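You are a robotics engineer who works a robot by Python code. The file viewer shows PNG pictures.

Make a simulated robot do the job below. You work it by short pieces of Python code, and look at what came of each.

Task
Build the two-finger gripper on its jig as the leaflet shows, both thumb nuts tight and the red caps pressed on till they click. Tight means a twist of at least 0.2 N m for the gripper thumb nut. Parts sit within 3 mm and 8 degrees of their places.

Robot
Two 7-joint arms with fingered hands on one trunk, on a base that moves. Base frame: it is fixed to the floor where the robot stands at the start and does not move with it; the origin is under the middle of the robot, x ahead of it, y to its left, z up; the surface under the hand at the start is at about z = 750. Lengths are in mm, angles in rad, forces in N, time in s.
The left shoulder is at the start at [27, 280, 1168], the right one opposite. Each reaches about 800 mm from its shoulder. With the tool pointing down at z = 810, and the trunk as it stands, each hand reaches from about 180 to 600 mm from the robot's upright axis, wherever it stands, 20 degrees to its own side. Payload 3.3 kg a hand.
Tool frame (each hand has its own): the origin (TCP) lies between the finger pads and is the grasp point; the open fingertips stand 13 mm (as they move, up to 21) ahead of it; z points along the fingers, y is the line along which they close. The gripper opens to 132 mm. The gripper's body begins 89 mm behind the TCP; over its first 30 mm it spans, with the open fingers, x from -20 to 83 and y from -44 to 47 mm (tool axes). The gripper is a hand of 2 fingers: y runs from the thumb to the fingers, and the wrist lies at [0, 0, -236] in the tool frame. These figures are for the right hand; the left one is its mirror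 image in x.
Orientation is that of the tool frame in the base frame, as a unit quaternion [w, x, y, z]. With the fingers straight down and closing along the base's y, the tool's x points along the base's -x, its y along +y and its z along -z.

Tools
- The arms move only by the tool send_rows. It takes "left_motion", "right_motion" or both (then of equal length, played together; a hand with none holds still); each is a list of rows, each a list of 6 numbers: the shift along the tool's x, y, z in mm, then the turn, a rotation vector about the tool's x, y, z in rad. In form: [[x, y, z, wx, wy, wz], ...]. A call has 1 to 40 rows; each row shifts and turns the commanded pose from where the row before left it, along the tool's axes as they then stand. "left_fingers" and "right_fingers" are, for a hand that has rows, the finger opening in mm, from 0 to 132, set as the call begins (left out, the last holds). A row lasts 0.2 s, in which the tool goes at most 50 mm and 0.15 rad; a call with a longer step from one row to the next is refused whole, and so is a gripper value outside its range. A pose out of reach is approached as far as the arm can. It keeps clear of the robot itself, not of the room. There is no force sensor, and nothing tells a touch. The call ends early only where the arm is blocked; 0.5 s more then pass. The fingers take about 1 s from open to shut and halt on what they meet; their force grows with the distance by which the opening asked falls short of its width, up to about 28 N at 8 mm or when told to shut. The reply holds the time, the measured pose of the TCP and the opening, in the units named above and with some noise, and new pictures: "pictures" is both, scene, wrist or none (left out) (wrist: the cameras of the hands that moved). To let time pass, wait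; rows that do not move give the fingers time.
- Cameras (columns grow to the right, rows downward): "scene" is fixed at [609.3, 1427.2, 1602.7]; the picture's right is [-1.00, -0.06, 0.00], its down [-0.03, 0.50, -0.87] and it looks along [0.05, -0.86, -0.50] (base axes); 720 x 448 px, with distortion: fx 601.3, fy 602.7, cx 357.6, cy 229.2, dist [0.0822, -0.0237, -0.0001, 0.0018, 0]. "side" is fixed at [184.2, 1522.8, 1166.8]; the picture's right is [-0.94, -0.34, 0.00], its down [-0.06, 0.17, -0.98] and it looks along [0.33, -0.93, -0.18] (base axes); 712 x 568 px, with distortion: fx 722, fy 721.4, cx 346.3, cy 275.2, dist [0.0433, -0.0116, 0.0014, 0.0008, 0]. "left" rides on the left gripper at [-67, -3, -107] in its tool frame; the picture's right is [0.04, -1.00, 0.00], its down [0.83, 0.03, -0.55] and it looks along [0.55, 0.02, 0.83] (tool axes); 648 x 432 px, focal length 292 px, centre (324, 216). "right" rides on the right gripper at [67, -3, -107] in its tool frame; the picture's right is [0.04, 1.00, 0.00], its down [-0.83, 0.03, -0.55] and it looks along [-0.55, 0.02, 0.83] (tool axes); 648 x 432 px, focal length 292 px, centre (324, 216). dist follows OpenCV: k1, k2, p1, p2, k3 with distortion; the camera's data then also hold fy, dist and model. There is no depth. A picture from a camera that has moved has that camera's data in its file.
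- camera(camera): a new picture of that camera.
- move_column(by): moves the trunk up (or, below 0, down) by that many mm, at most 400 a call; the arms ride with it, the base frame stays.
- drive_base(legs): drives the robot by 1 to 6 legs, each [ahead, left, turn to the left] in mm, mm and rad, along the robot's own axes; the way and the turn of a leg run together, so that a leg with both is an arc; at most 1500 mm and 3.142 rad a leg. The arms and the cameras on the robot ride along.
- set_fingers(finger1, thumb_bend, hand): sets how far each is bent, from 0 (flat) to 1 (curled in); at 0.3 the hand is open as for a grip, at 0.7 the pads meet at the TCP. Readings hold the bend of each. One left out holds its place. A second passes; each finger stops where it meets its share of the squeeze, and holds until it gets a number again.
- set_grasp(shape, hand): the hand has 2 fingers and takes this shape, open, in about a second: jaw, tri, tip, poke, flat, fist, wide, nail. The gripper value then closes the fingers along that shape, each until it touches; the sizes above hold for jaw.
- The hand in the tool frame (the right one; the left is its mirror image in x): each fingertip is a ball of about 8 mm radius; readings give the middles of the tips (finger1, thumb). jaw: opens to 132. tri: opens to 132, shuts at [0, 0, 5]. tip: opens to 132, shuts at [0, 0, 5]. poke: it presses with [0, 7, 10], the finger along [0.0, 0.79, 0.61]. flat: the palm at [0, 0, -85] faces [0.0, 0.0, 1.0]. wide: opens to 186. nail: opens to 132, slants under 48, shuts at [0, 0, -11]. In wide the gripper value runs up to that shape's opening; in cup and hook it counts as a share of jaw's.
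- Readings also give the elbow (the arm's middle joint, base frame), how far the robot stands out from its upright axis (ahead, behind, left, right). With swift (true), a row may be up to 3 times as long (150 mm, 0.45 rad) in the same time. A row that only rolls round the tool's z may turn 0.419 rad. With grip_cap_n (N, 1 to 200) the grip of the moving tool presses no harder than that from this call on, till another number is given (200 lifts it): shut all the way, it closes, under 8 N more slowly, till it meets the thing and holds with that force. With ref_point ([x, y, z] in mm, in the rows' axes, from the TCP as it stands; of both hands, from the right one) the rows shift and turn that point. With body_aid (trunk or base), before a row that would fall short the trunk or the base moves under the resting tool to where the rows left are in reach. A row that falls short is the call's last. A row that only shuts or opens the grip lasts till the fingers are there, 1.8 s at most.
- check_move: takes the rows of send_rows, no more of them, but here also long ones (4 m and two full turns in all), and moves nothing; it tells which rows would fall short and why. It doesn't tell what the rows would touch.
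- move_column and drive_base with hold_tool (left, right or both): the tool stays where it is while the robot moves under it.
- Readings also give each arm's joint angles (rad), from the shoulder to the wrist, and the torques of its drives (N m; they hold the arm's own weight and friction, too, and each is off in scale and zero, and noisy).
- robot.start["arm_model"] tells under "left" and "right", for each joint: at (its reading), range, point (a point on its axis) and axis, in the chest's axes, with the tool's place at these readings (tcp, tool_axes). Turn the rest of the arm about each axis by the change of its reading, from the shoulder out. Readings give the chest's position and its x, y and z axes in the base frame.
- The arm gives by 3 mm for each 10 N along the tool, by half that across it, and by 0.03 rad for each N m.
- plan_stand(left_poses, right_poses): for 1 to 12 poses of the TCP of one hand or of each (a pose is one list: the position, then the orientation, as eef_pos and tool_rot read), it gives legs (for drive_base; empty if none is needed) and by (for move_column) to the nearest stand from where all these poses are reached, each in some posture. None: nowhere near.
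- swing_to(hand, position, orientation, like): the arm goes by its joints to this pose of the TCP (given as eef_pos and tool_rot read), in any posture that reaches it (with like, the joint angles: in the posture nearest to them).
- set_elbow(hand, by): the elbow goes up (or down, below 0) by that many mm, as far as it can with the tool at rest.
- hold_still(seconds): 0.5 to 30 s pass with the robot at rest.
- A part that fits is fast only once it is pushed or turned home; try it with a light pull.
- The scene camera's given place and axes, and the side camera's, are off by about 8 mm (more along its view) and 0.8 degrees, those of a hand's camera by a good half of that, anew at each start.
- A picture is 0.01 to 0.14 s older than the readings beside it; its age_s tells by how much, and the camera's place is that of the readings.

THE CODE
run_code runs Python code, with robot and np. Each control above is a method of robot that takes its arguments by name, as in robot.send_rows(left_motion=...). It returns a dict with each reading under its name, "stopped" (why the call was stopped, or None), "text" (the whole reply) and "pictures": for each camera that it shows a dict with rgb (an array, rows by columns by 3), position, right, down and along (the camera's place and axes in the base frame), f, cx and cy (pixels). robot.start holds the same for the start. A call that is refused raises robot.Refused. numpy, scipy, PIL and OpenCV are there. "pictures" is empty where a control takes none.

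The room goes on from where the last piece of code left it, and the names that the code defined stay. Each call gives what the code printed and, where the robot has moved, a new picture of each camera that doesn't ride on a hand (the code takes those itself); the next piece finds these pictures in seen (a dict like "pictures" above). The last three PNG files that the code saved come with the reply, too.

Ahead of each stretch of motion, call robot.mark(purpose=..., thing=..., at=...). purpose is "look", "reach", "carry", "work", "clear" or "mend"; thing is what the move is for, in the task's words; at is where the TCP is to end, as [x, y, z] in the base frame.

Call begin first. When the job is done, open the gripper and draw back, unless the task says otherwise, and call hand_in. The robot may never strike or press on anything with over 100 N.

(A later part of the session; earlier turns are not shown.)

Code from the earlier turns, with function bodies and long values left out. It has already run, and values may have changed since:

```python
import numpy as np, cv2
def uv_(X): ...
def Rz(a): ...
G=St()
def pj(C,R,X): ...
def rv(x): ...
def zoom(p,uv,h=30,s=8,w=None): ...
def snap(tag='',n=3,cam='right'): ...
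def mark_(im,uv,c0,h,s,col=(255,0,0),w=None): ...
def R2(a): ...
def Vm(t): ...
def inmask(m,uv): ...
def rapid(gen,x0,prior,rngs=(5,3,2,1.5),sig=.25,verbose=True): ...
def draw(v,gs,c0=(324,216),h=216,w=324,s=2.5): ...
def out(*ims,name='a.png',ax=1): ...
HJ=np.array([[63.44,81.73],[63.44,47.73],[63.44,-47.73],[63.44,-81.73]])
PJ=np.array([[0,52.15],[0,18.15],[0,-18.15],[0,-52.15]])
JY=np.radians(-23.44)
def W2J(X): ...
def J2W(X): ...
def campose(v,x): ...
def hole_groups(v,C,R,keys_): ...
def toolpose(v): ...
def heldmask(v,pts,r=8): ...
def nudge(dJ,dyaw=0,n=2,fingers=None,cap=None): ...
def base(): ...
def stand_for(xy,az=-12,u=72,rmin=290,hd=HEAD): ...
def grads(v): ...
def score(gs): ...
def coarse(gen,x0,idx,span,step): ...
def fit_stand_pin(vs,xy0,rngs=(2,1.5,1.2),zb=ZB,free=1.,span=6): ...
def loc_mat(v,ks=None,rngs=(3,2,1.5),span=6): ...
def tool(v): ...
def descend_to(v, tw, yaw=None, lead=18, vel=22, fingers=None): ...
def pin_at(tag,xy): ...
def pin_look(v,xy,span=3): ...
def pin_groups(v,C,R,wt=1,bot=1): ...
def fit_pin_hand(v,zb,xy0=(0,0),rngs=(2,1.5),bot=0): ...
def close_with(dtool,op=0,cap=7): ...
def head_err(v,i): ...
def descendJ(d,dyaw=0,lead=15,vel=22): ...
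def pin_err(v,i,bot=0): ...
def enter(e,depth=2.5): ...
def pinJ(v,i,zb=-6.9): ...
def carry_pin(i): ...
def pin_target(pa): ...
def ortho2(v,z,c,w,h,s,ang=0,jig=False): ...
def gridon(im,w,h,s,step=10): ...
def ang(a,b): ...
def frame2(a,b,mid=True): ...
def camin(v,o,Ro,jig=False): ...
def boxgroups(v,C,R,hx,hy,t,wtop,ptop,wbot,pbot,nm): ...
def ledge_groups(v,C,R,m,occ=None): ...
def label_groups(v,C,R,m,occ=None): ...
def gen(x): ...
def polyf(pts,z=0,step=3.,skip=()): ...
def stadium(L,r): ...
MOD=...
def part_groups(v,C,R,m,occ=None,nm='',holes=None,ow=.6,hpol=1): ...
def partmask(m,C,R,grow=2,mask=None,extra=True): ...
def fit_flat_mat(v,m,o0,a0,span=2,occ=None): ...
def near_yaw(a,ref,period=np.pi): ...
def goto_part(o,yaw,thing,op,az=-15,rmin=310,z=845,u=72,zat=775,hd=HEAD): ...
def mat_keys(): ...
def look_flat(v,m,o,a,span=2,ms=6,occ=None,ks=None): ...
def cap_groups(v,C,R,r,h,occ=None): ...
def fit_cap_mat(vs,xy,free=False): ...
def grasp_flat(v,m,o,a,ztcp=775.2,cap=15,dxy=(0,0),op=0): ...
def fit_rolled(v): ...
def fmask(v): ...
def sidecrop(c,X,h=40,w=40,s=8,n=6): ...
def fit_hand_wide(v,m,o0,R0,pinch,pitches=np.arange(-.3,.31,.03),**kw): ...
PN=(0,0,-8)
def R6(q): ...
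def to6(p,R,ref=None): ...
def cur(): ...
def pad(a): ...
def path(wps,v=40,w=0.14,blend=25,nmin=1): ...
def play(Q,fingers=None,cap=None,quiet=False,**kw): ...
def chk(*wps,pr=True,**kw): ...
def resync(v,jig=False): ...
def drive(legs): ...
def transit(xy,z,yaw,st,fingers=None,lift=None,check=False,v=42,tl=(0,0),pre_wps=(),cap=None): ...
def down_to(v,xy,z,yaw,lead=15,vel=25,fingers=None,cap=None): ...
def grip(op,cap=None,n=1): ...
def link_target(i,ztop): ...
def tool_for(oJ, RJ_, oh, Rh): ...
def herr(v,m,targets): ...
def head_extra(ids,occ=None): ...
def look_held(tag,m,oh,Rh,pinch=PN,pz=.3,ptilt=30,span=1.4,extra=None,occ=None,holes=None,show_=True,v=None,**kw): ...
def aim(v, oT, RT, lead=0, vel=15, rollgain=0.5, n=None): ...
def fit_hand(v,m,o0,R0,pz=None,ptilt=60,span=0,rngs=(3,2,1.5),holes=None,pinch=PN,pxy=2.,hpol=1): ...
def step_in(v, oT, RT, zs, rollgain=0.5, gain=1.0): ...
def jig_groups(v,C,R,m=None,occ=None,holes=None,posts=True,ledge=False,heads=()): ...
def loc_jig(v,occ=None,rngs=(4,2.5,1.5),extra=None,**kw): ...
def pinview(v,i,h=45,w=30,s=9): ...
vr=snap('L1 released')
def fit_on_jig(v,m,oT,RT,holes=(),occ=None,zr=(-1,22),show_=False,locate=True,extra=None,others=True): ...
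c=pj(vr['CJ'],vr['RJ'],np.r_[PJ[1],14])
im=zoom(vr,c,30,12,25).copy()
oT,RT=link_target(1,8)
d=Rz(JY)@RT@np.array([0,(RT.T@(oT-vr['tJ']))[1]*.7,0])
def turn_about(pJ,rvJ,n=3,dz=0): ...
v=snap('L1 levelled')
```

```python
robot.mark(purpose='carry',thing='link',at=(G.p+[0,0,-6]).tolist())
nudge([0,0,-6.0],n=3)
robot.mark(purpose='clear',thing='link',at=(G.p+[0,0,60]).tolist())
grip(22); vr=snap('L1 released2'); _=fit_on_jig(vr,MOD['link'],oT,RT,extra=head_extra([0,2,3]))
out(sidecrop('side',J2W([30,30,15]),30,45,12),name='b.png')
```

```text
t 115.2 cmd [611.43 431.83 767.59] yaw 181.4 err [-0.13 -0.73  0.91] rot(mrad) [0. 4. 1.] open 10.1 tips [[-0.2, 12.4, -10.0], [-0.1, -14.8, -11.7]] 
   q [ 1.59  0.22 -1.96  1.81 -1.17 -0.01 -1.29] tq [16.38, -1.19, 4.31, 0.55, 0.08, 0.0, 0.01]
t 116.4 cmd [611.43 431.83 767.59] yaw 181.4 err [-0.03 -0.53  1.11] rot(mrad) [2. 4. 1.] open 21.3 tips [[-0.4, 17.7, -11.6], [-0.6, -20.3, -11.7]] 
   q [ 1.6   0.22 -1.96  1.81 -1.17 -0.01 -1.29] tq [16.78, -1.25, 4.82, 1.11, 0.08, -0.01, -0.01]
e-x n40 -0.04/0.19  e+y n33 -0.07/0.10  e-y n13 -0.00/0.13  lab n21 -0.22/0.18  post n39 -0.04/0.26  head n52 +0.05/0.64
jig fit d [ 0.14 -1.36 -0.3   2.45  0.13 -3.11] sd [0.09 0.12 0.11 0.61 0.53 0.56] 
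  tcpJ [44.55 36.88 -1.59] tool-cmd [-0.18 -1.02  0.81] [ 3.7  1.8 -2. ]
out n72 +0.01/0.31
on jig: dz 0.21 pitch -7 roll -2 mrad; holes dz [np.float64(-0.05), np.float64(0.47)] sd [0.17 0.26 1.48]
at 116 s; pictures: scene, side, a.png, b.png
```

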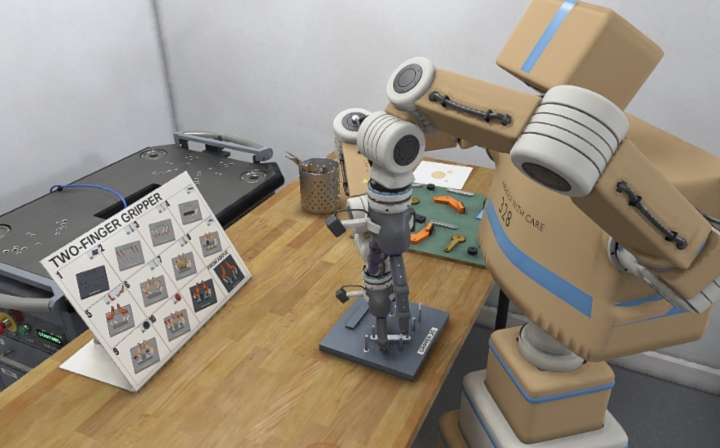

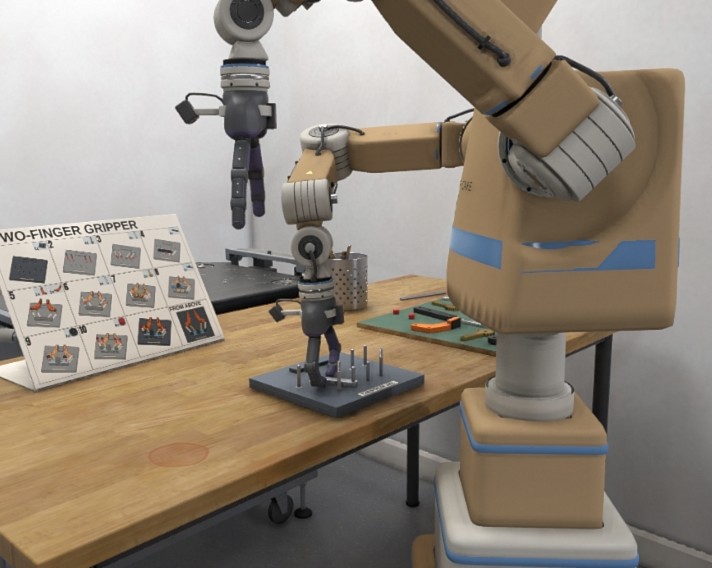

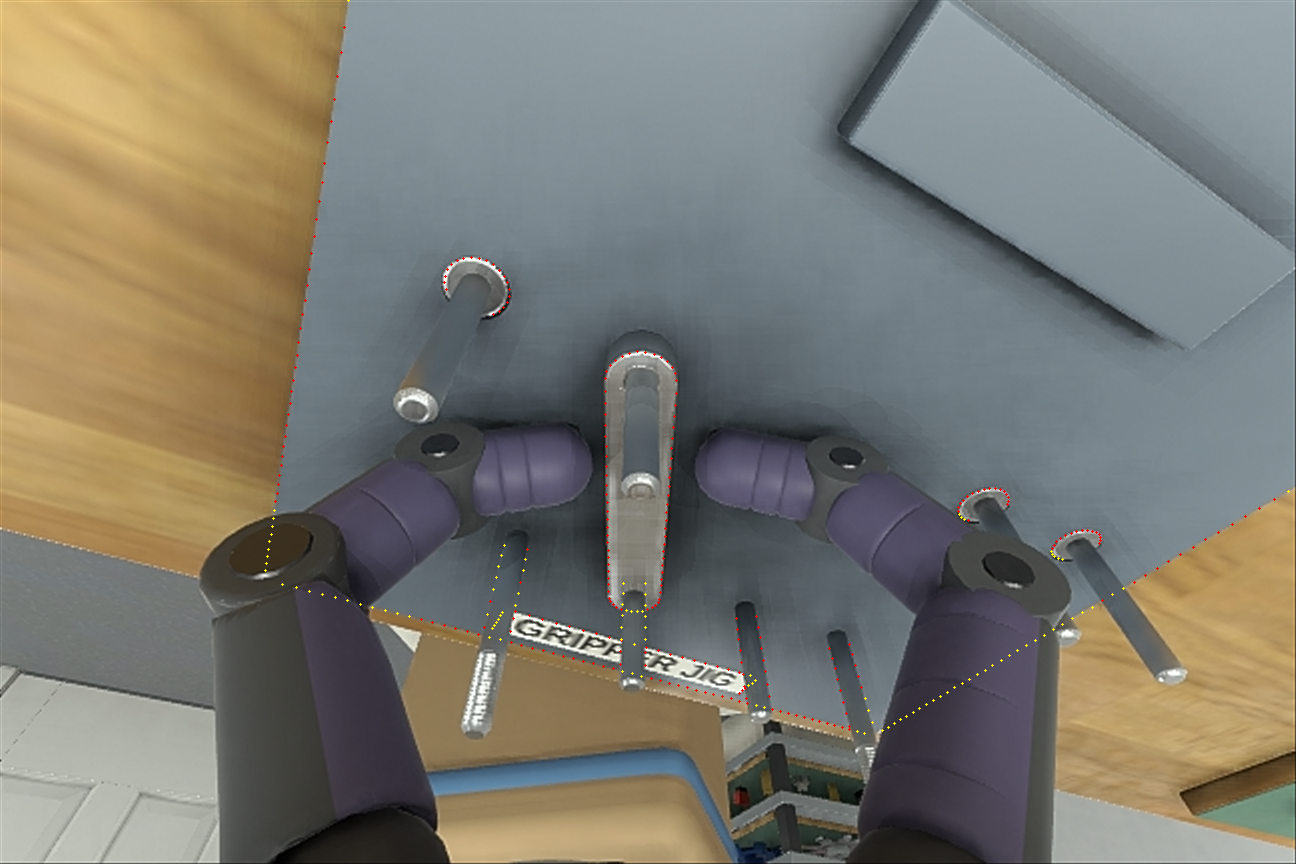

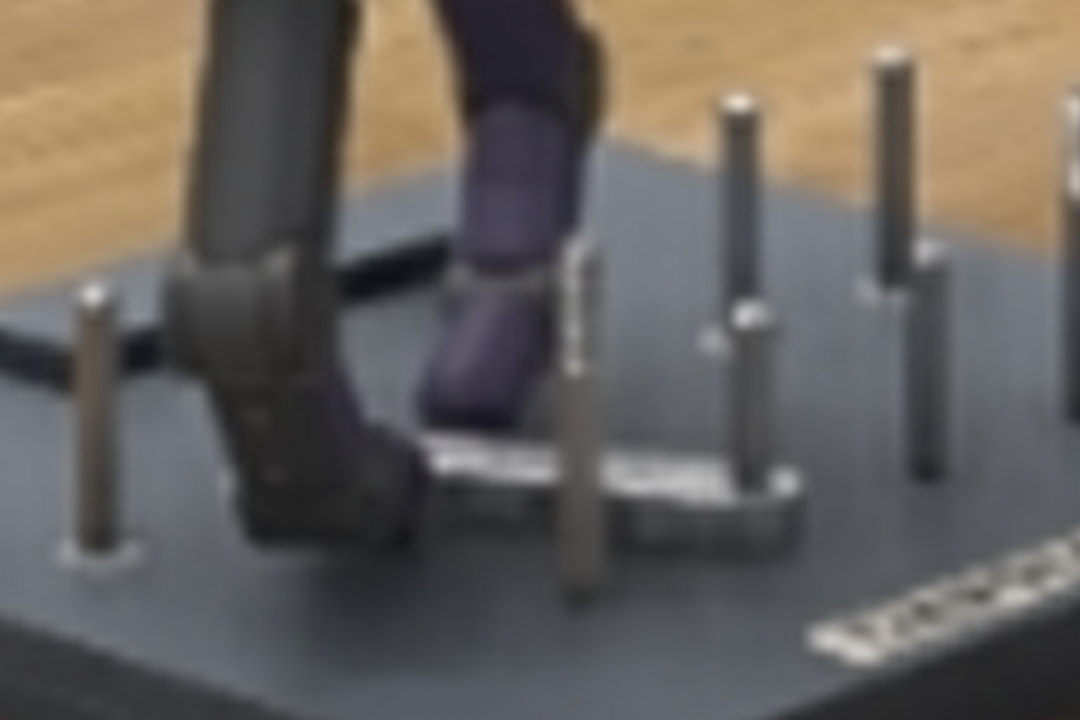

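```python
import inspect
resync(vr,True); G.placed.append((MOD['link'],*link_target(1,8))); G.postz[1]=8
o,Ro=frame2('L2a','L2b'); a=ang('L2a','L2b'); yaw=near_yaw(a,np.radians(90)); print(o,np.degrees(yaw))
st,r_,az_=stand_for(o,az=-15,rmin=310,u=72); print(st,r_,az_,uv_(st[:2]))
robot.mark(purpose='reach',thing='link',at=[o[0],o[1],758])
r=transit(o,845,yaw,st,fingers=24,lift=848)
v=snap('above L2'); m=MOD['link']
o,a=look_flat(v,m,o,a)
```

```text
[349.36   4.36 769.28] 76.08835420026554
[77.88 -1.19  0.3 ] 310 41.09632641984785 [72.   29.71]
base [70.8   0.9   0.29] None
t 124.0 cmd [342.32   3.74 845.  ] yaw 75.5 err [ 2.58  4.76 -3.2 ] rot(mrad) [-8. -3.  5.] open 24.1 tips [[0.5, 19.6, -11.3], [-0.4, -21.1, -11.2]] 
   q [ 1.85 -0.01 -1.89  2.08 -1.19  0.06  1.03] tq [15.53, -0.29, 4.45, 0.12, -0.08, -0.07, 0.06]
F1a n24 -0.08/0.17  F1b n24 -0.12/0.14  G1a n24 -0.28/0.15  L2a n24 +0.26/0.30  L2b n24 -0.00/0.13  L3a n24 -0.05/0.11  L3b n24 -0.11/0.26
mat fit d [ 0.14 -0.27  1.13  0.39  1.4   1.29] sd [0.11 0.17 0.11 0.77 0.57 0.3 ] 
  tool-cmd [ 2.52  4.81 -1.48] [-7.7 -1.6  5.4]
h0 n28 +0.18/0.30  h1 n28 +0.03/0.15  out n76 -0.06/0.17
part [349.23   4.31 769.28] ang 76.03 in tool [ 2.5  -5.04 74.28] dyaw 0.21 tcp [344.84   8.54 843.52]
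at 124 s; pictures: scene, side, a.png
```

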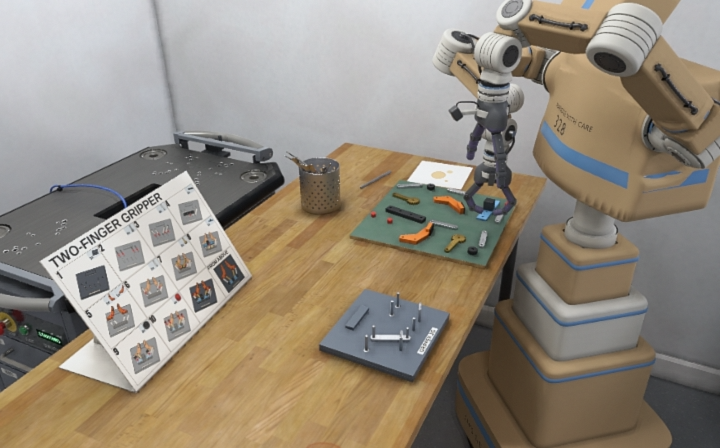

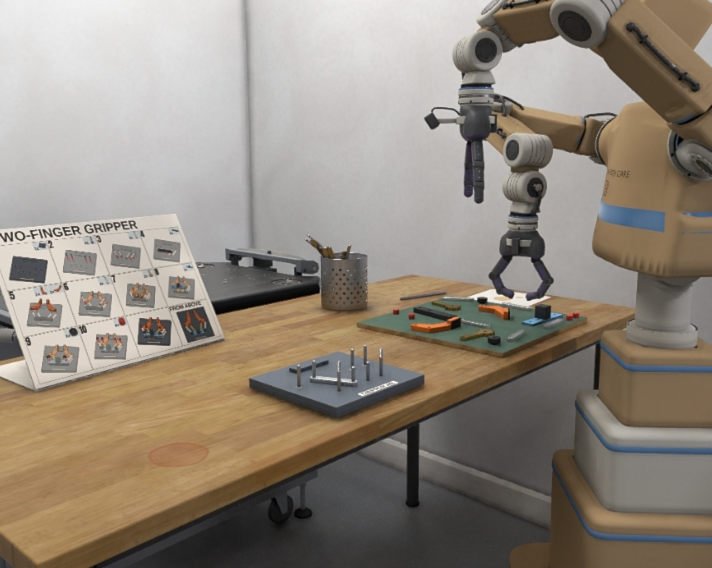

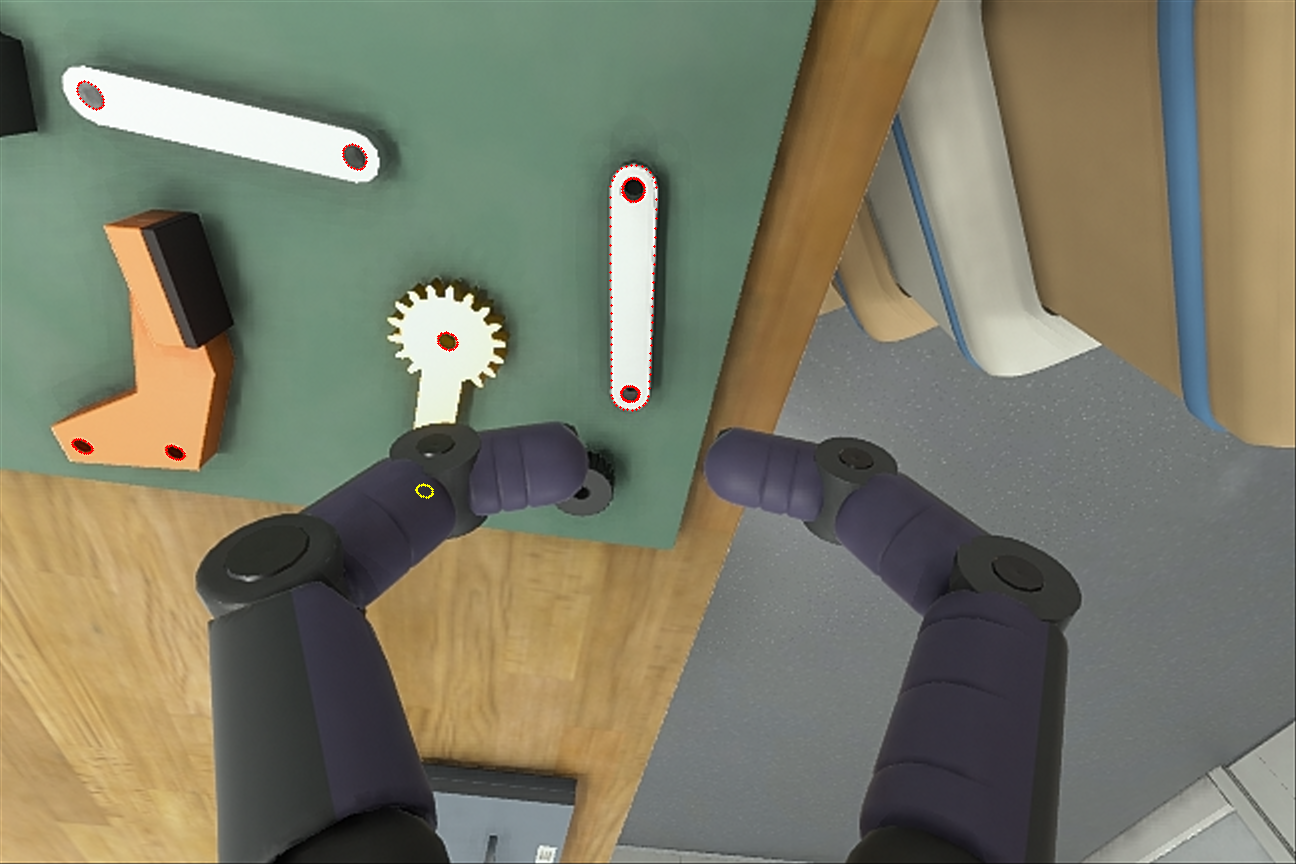

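```python
yaw=near_yaw(a,G.yaw)
down_to(v,o,770,yaw)
v=snap('L2 low'); o,a=look_flat(v,m,o,a,ms=3)
```

```text
t 126.1 cmd [349.23   4.31 770.  ] yaw 76.0 err [ 1.37  0.99 -0.5 ] rot(mrad) [-0. -3. -4.] open 24.1 tips [[0.5, 19.6, -11.3], [-0.4, -21.1, -11.2]] 
   q [ 1.66 -0.03 -2.04  1.96 -1.12 -0.12  0.92] tq [13.96, -0.59, 4.19, 1.53, 0.06, -0.08, 0.07]
F1a n19 -0.11/0.12  L2a n24 +0.38/0.27  L2b n24 +0.09/0.13  L3a n24 -0.01/0.14
mat fit d [-1.17 -0.72 -0.66  1.87  0.96  0.44] sd [0.06 0.11 0.07 0.77 0.4  0.36] 
  tool-cmd [-0.33  0.89 -0.66] [ 0.5 -1.  -2.9]
h0 n28 +0.36/0.22  h1 n28 +0.09/0.13  out n76 -0.03/0.18
part [349.34   4.34 769.28] ang 76.02 in tool [ 0.73 -0.63  0.06] dyaw 0.16 tcp [348.91   5.2  769.34]
at 126 s; pictures: scene, side, a.png
```

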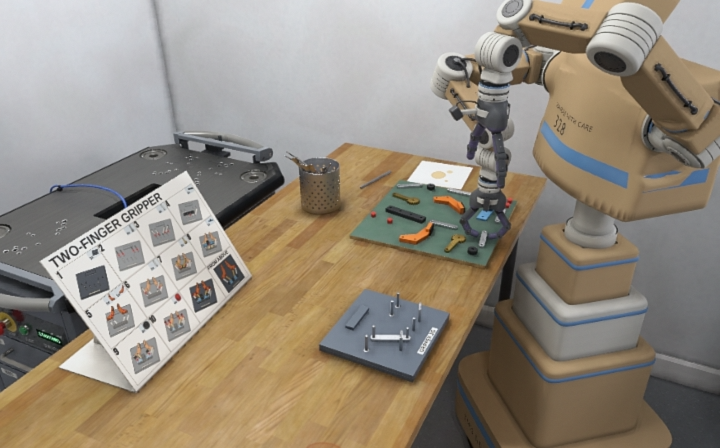

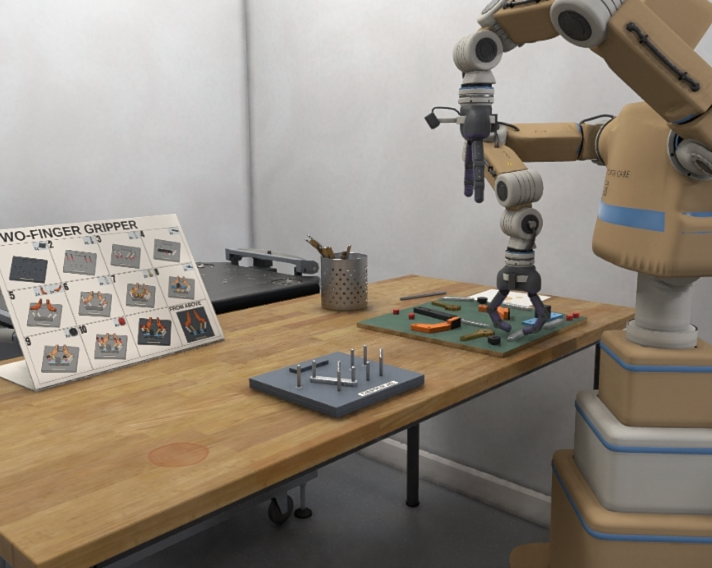

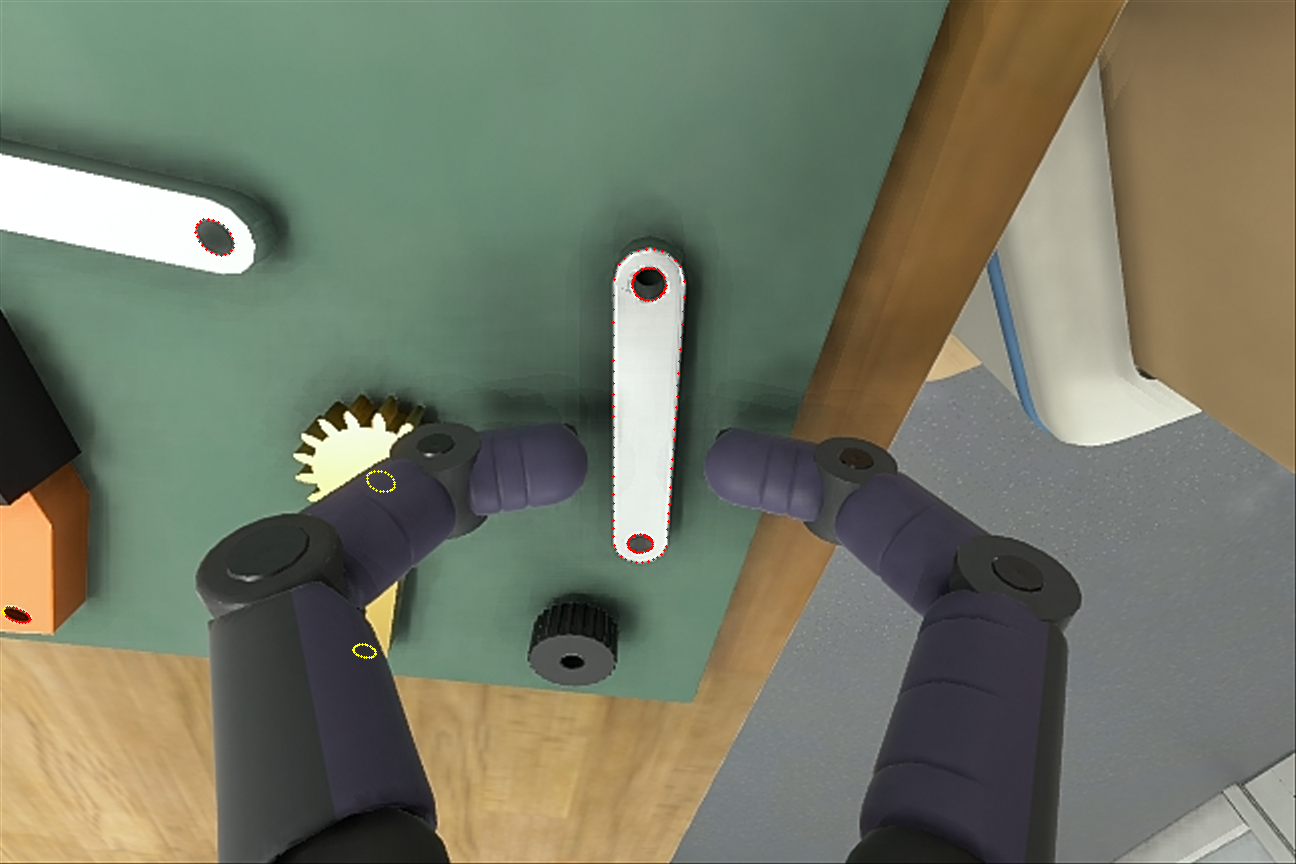

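```python
def pinch_flat(v,m,o,a,g=None,yaw=None,z=757.3,cap=5,wait=2,ks=None):
    g=o if g is None else g; yaw=near_yaw(a,G.yaw) if yaw is None else yaw
    resync(v); s=cur(); t=np.r_[g[:2],z,yaw,0,0]
    play([np.r_[t[:2],s[2]+(z-s[2])*k,t[3:]] for k in (.45,.8,1)],quiet=True)
    grip(0,cap); 
    if wait: grip(0,cap,wait)
    vg=snap('gripped'); gm=loc_mat(vg,ks or mat_keys(),span=2); o,a,gs=fit_flat_mat(vg,m,o,a,2.1)
    tp,tR=tool(vg); oh,Rh=tR.T@(o-tp),tR.T@Rz(a); print('tcp',tp,'part in tool',oh,'opening',G.last['right_opening'])
    out(draw(vg,gs+gm,s=2),name='b.png'); vg['part']=(oh,Rh); return vg,oh,Rh
G.gone.add('L2')
vg,oh,Rh=pinch_flat(v,m,o,a)
```

```text
t 127.6 cmd [349.34   4.34 757.3 ] yaw 76.0 err [ 1.16 -1.84  1.9 ] rot(mrad) [-3. -2.  6.] open 16.5 tips [[-0.2, 15.3, -10.6], [-0.3, -15.6, -10.6]] 
   q [ 1.63 -0.02 -2.06  1.94 -1.11 -0.14  0.89] tq [13.88, -0.55, 3.67, 1.23, 0.09, 0.22, 0.03]
t 128.5 cmd [349.34   4.34 757.3 ] yaw 76.0 err [ 0.56 -1.74  0.1 ] rot(mrad) [-2. -1.  6.] open 11.3 tips [[0.4, 11.5, -11.3], [0.2, -16.5, -11.5]] 
   q [ 1.63 -0.02 -2.06  1.94 -1.11 -0.14  0.89] tq [14.5, -0.7, 3.75, 1.39, -0.05, -0.01, 0.05]
L3a n24 -0.03/0.14
mat fit d [-0.07  0.09  0.29  0.38 -1.06  0.01] sd [0.53 0.51 0.59 3.89 3.62 3.99] 
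  tool-cmd [ 0.82 -1.67  0.66] [-1.5 -1.4  5.9]
h0 n28 +0.34/0.20  h1 n28 -0.01/0.13  out n62 -0.18/0.19
tcp [350.16   2.67 757.96] part in tool [ -1.25  -2.39 -11.32] opening 11.3
at 129 s; pictures: scene, side, b.png
```

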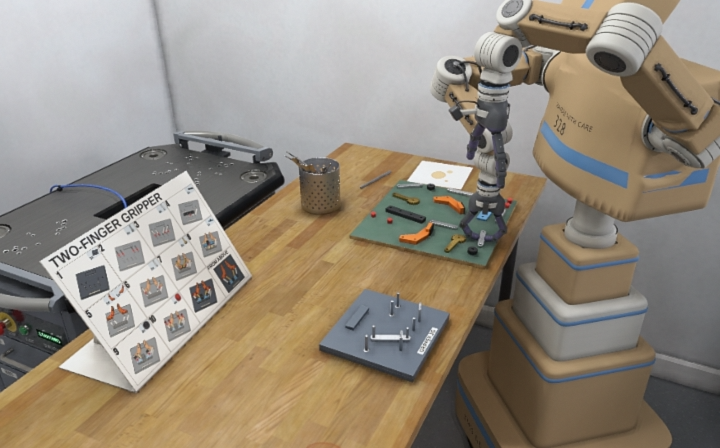

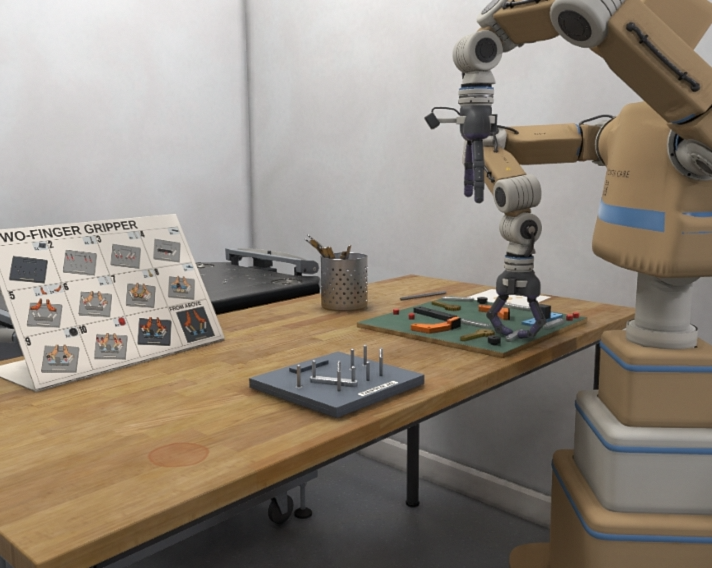

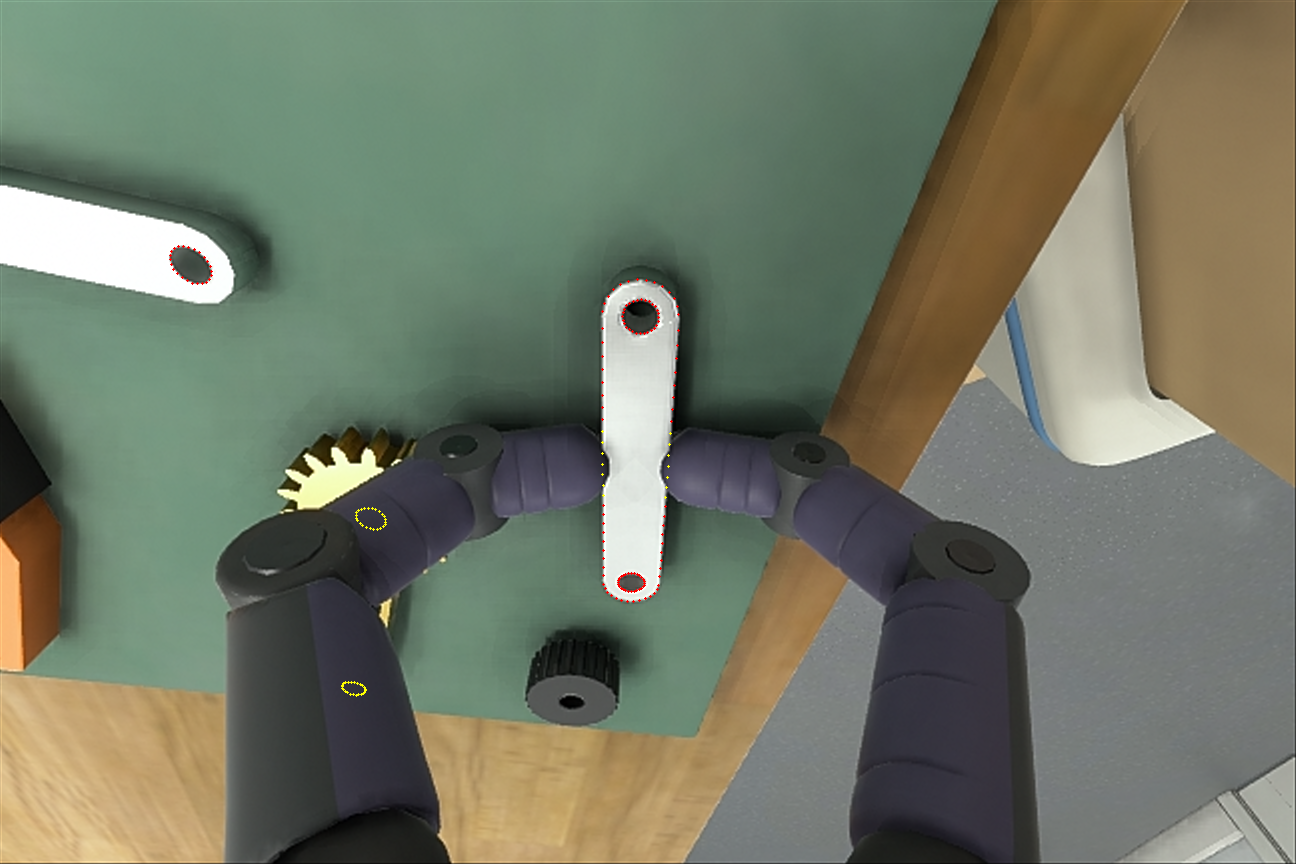

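```python
r=robot.camera(camera='right'); print(r.keys()); print(r['text'][:900])
```

```text
dict_keys(['stopped', 'text', 'taken', 'pictures'])
taken
at 129 s; pictures: none, as the robot has not moved
```

```python
def carry_to_jig(oT,RT,oh,Rh,thing,ztop=75,az=18,rmin=320,liftz=850,first=True):
    p,tR=tool_for(np.r_[oT[:2],ztop],RT,oh,Rh); q=to6(p,tR); pe,_=tool_for(oT,RT,oh,Rh)
    st,r_,az_=stand_for(p,az=az,rmin=rmin); print('stand',st,r_,az_,'q',q)
    robot.mark(purpose='carry',thing=thing,at=pe.tolist())
    s=cur(); Q0=[s+[0,0,k,0,0,0] for k in (0,3,9,17)]
    b=base(); d=st[2]-b[2]; pre=b[:2]+R2(-d)@(p[:2]-st[:2])
    p0,R0_,y0,t0=G.p.copy(),G.R.copy(),G.yaw,G.tl.copy()
    G.p=Q0[-1][:3].copy(); wps=[(*s[:2],liftz,*s[3:]),(*pre,p[2],q[3]-d,*q[4:])]
    ok=chk(*wps,v=42,pr=False); Q=path(wps,v=42,blend=20); G.p=p0
    if not ok: print('not reachable'); return None
    r=play(Q0+list(Q),quiet=True)
    if r['stopped']: return None
    b=base(); d=st[2]-b[2]
    return drive([[*np.linalg.solve(Vm(d),R2(-b[2])@(st[:2]-b[:2])),d]])
oT,RT=link_target(2,8); print(oT,np.degrees(np.arctan2(RT[1,0],RT[0,0])))
# link frame in hand: make its +x point to the pin (camera side)
print(Rh.round(2))
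```

```text
[ 31.72 -32.94   8.  ] -24.99810246483094
[[-1. -0.  0.]
 [-0.  1. -0.]
 [-0. -0. -1.]]
at 129 s; pictures: none, as the robot has not moved
```

```python
Rh=Rh@Rz(np.pi)
r=carry_to_jig(oT,RT,oh,Rh,'link',ztop=72)
G.curv=None
v=snap('L2 above jig')
oh,Rh=fit_hand_wide(v,m,oh+[0,0,1],Rh,PN,pitches=np.arange(-.15,.16,.03))
v,oh,Rh=look_held('',m,oh,Rh,extra=head_extra([0,2,3]),v=v)
E=herr(v,m,[PJ[2],HJ[2]])
```

```text
stand [246.64 390.66   0.3 ] 320 30.48162268154493 q [570.78 369.34 830.68   2.3    0.     0.  ]
base [248.8  390.8    0.31] None
t 134.7 cmd [573.   370.45 830.68] yaw 132.0 err [-0.3  -2.95  1.32] rot(mrad) [-4. -1. -0.] open 8.9 tips [[-0.3, 11.0, -10.3], [0.2, -16.5, -11.5]] 
   q [ 1.88  0.14 -2.03  2.06 -1.08  0.05 -0.13] tq [15.4, -0.93, 4.05, -0.56, 0.16, 0.05, -0.06]
coarse 75.73817755305386 0.0 [ 0.    0.   -0.01]
h0 n28 -0.18/0.13  h1 n28 +0.22/0.17  out n60 -0.04/0.29
in hand o [ -1.44  -2.44 -10.34] zp -10.25 pitch -2 roll 35 change [-0.18 -0.15  0.06] [36.9  3.5 -3.5]
h0 n28 -0.18/0.13  h1 n28 +0.22/0.17  out n60 -0.04/0.29
in hand o [ -1.44  -2.44 -10.33] zp -10.25 pitch -2 roll 35 change [-0. -0.  0.] [ 0. -0. -0.]
e-x n29 -0.11/0.11  e+x n9 -0.26/0.03  e+y n35 +0.04/0.08  e-y n41 -0.00/0.09  lab n14 +0.14/0.31  post n8 -0.10/0.13  head n59 +0.11/0.48
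jig fit d [-0.07 -1.72  0.62 -0.03 -1.12 -4.48] sd [0.16 0.22 0.14 1.01 0.75 0.45] 
  tcpJ [ 34.4  -38.16  62.47] tool-cmd [-0.92 -4.45  1.78] [-4.1 -2.1 -6. ]
hole bottoms - pins: [[2.51, -2.16, 64.52], [2.53, -2.13, 65.07]] tilt mrad [ 8. 36.]
at 135 s; pictures: scene, side, a.png
```

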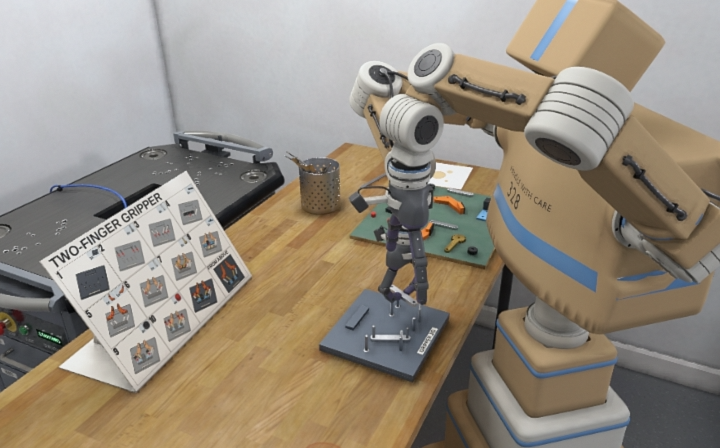

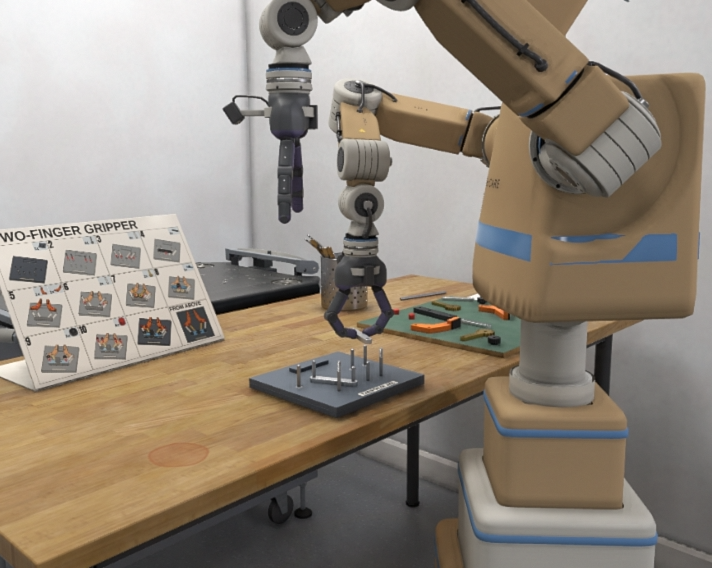

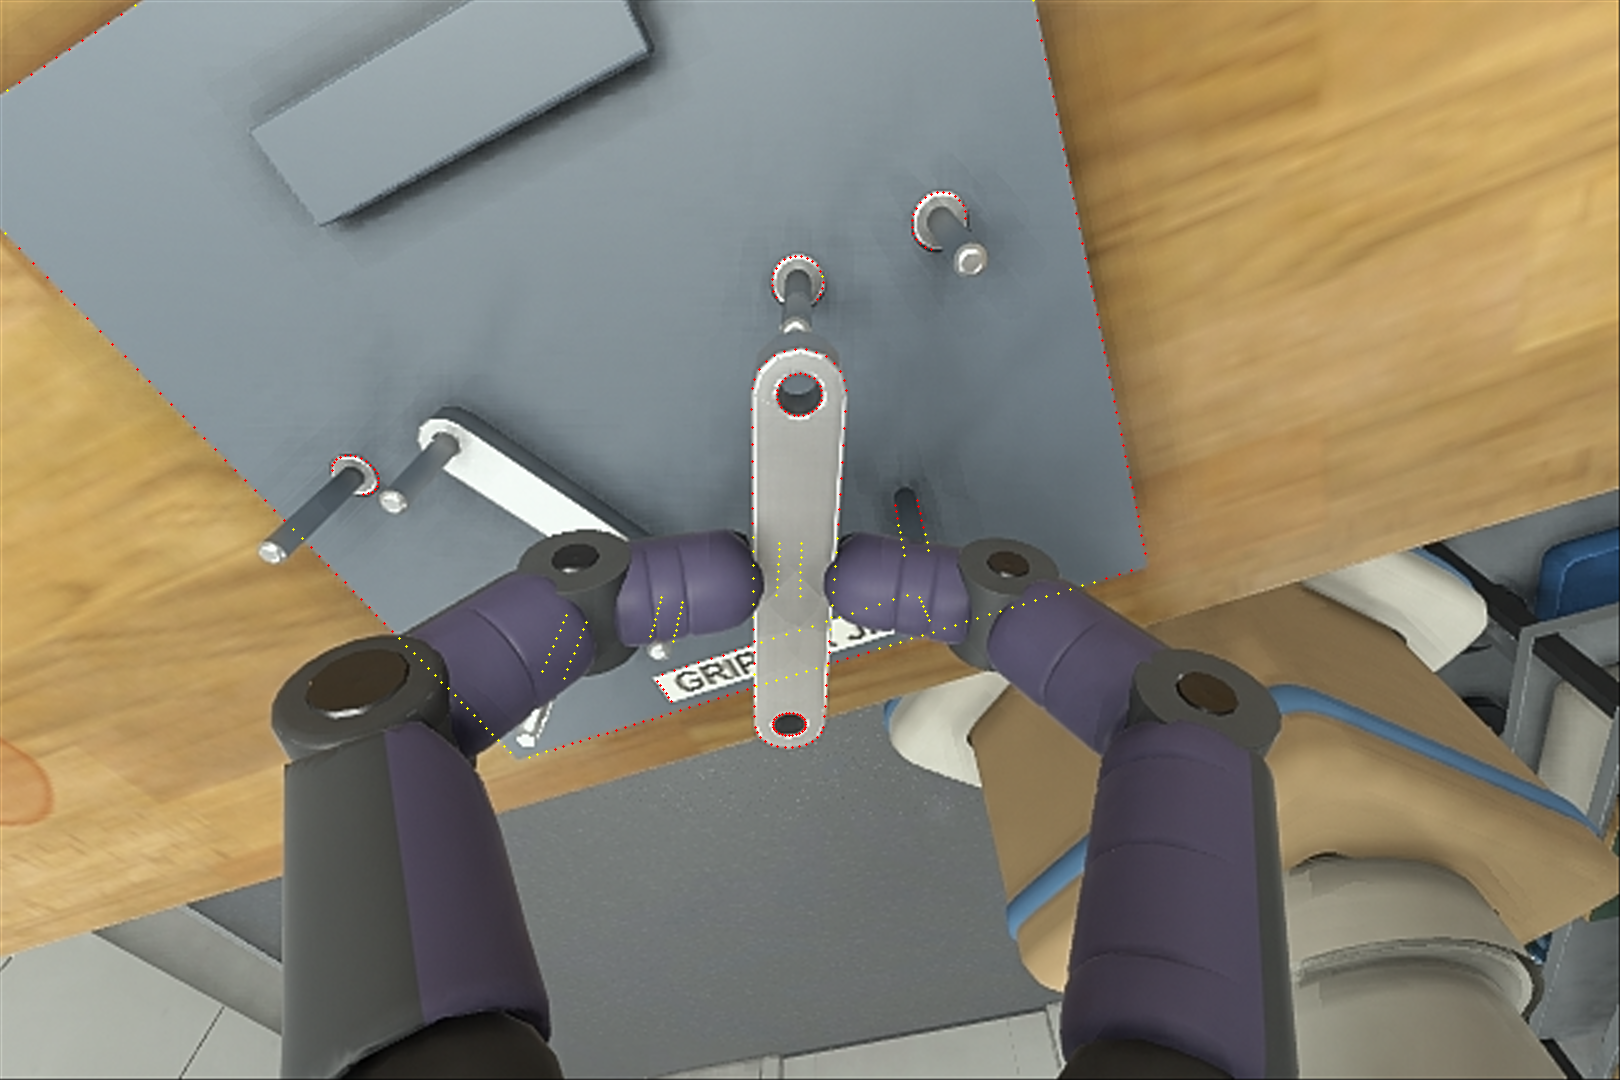

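```python
aim(v,np.r_[oT[:2],48.],RT,lead=8)
v,oh,Rh=look_held('L2 near',m,oh,Rh,extra=head_extra([0,2,3]))
E=herr(v,m,[PJ[2],HJ[2]])
```

```text
t 136.1 cmd [570.68 369.05 807.71] yaw 131.6 err [1.82 2.55 0.29] rot(mrad) [2. 2. 3.] open 8.9 tips [[-0.3, 11.0, -10.3], [0.2, -16.5, -11.5]] 
   q [ 1.82  0.12 -2.06  1.99 -1.06  0.02 -0.17] tq [16.88, -1.08, 4.07, -0.06, -0.1, 0.02, 0.05]
h0 n28 -0.18/0.13  h1 n28 +0.20/0.15  out n62 -0.04/0.22
in hand o [ -1.42  -2.44 -10.38] zp -10.30 pitch -3 roll 36 change [ 0.03 -0.   -0.05] [0.8 0.8 0. ]
e-x n36 -0.06/0.13  e+y n23 -0.07/0.16  e-y n39 -0.05/0.06  lab n17 -0.13/0.34  post n9 -0.17/0.16  head n58 -0.02/0.40
jig fit d [-1.09 -1.57 -0.02  2.07 -1.56 -0.8 ] sd [0.13 0.17 0.11 0.78 0.7  0.51] 
  tcpJ [ 31.41 -34.09  37.93] tool-cmd [0.28 1.87 0.22] [ 2.2 -0.8  1.6]
hole bottoms - pins: [[-0.42, 1.89, 40.29], [-0.37, 1.99, 40.27]] tilt mrad [-0. 21.]
at 136 s; pictures: scene, side, a.png
```

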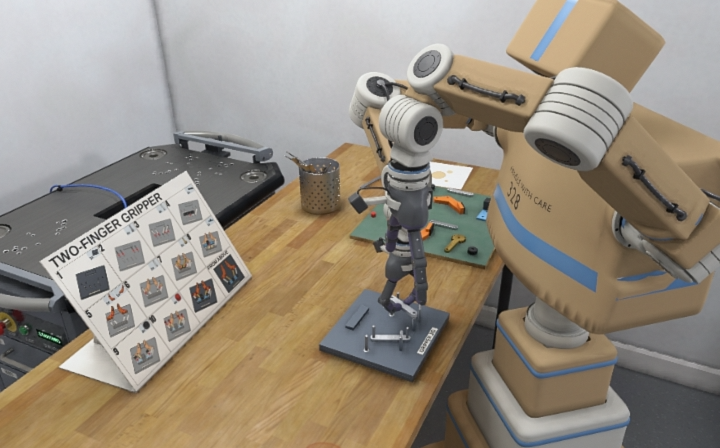

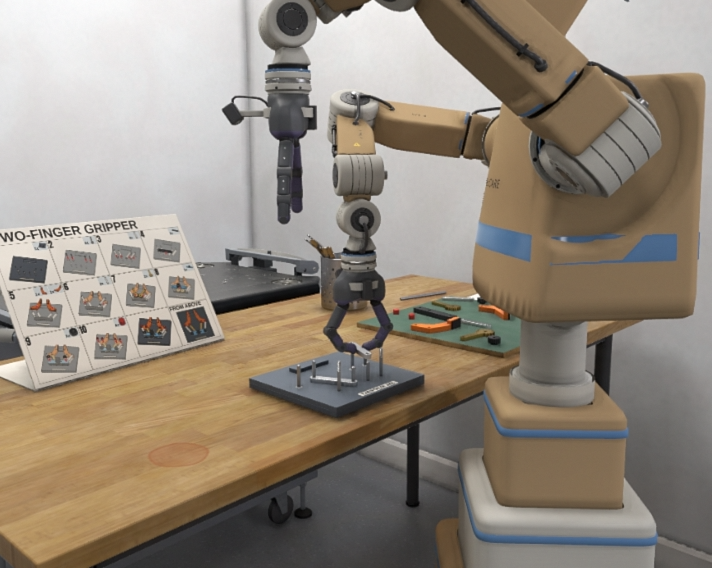

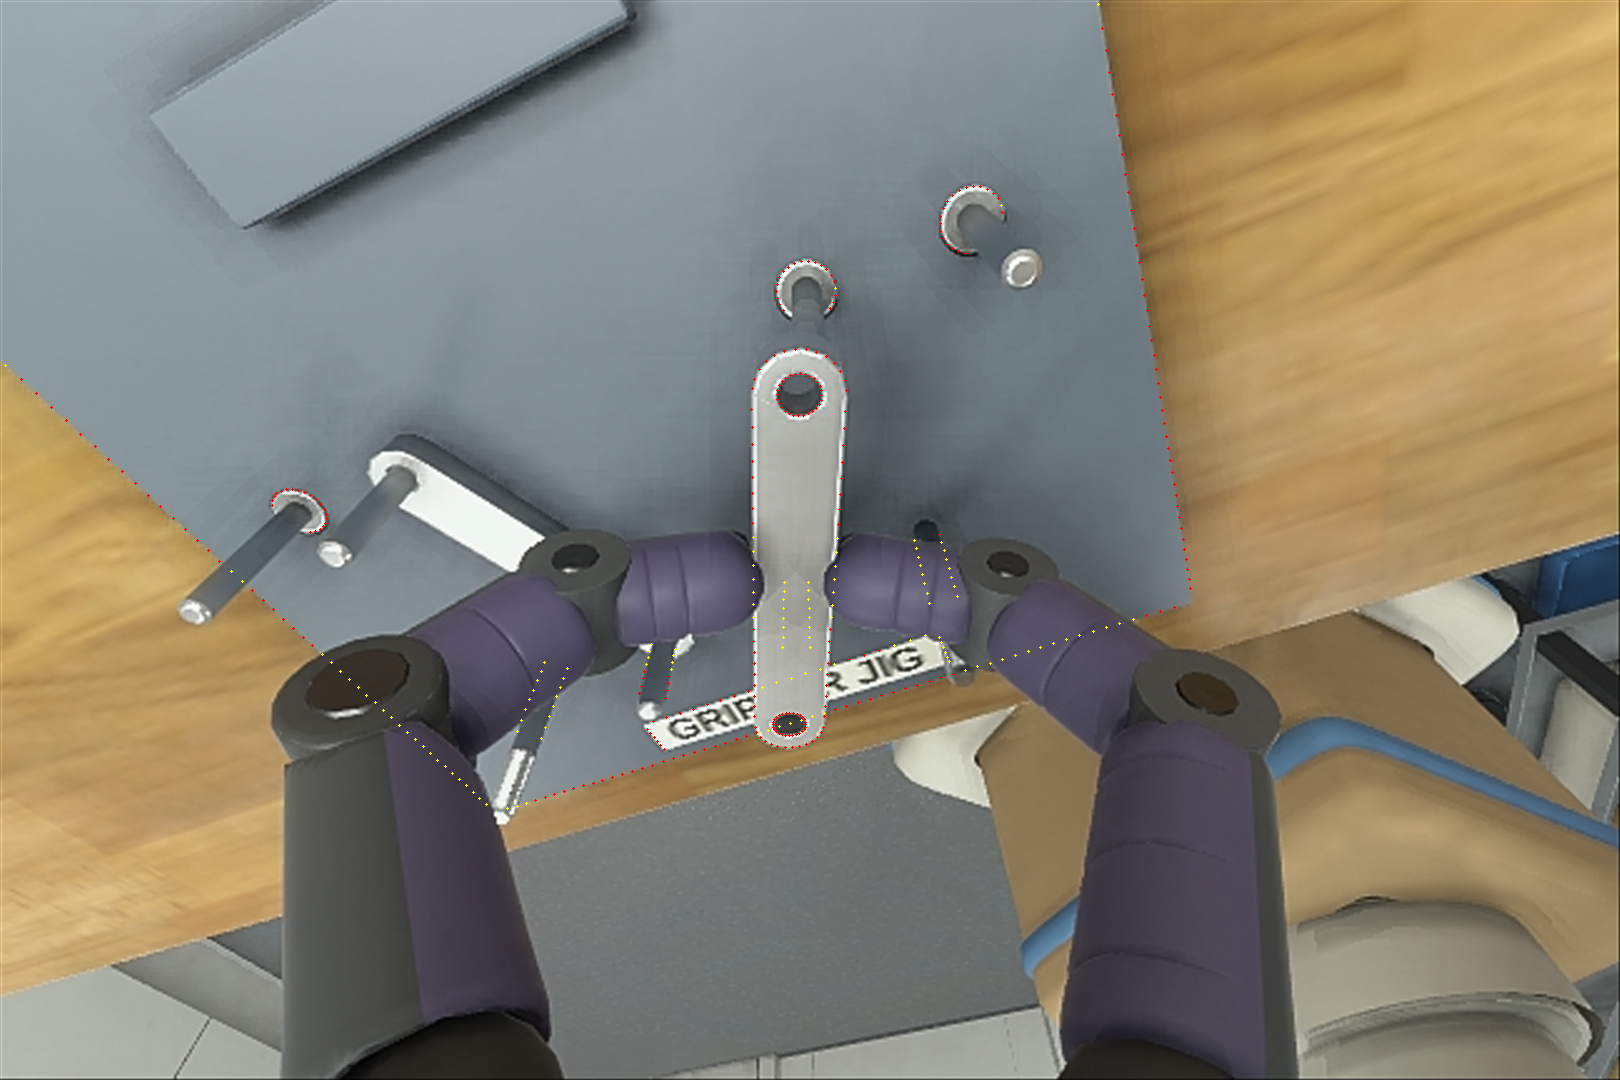

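```python
step_in(v,oT,RT,[47.5,45.5,43],gain=.85)
v,oh,Rh=look_held('L2 tip',m,oh,Rh,extra=head_extra([0,2,3]))
E=herr(v,m,[PJ[2],HJ[2]])
```

```text
t 137.0 cmd [570.64 369.29 802.68] yaw 131.6 err [ 2.16  0.31 -0.78] rot(mrad) [-3.  2.  2.] open 8.9 tips [[-0.3, 11.0, -10.3], [0.2, -16.5, -11.5]] 
   q [ 1.8   0.12 -2.08  1.97 -1.06  0.03 -0.19] tq [16.1, -0.34, 4.22, 0.15, 0.1, -0.13, 0.06]
h0 n28 -0.08/0.13  h1 n28 +0.18/0.18  out n59 -0.03/0.19
in hand o [ -1.43  -2.46 -10.41] zp -10.32 pitch 1 roll 36 change [-0.03 -0.01 -0.02] [-0.4 -4.1  1.8]
e-x n33 -0.06/0.12  e+y n20 -0.07/0.15  e-y n40 -0.03/0.09  lab n20 -0.21/0.14  post n8 -0.28/0.09  head n60 +0.03/0.35
jig fit d [-1.63 -1.23 -0.15  0.84 -1.02 -0.57] sd [0.12 0.16 0.11 0.75 0.69 0.49] 
  tcpJ [ 31.92 -35.54  31.87] tool-cmd [ 0.21  0.09 -0.8 ] [-3.1  1.   2.1]
hole bottoms - pins: [[0.07, 0.53, 34.3], [0.08, 0.56, 34.12]] tilt mrad [-2.  7.]
at 137 s; pictures: scene, side, a.png
```

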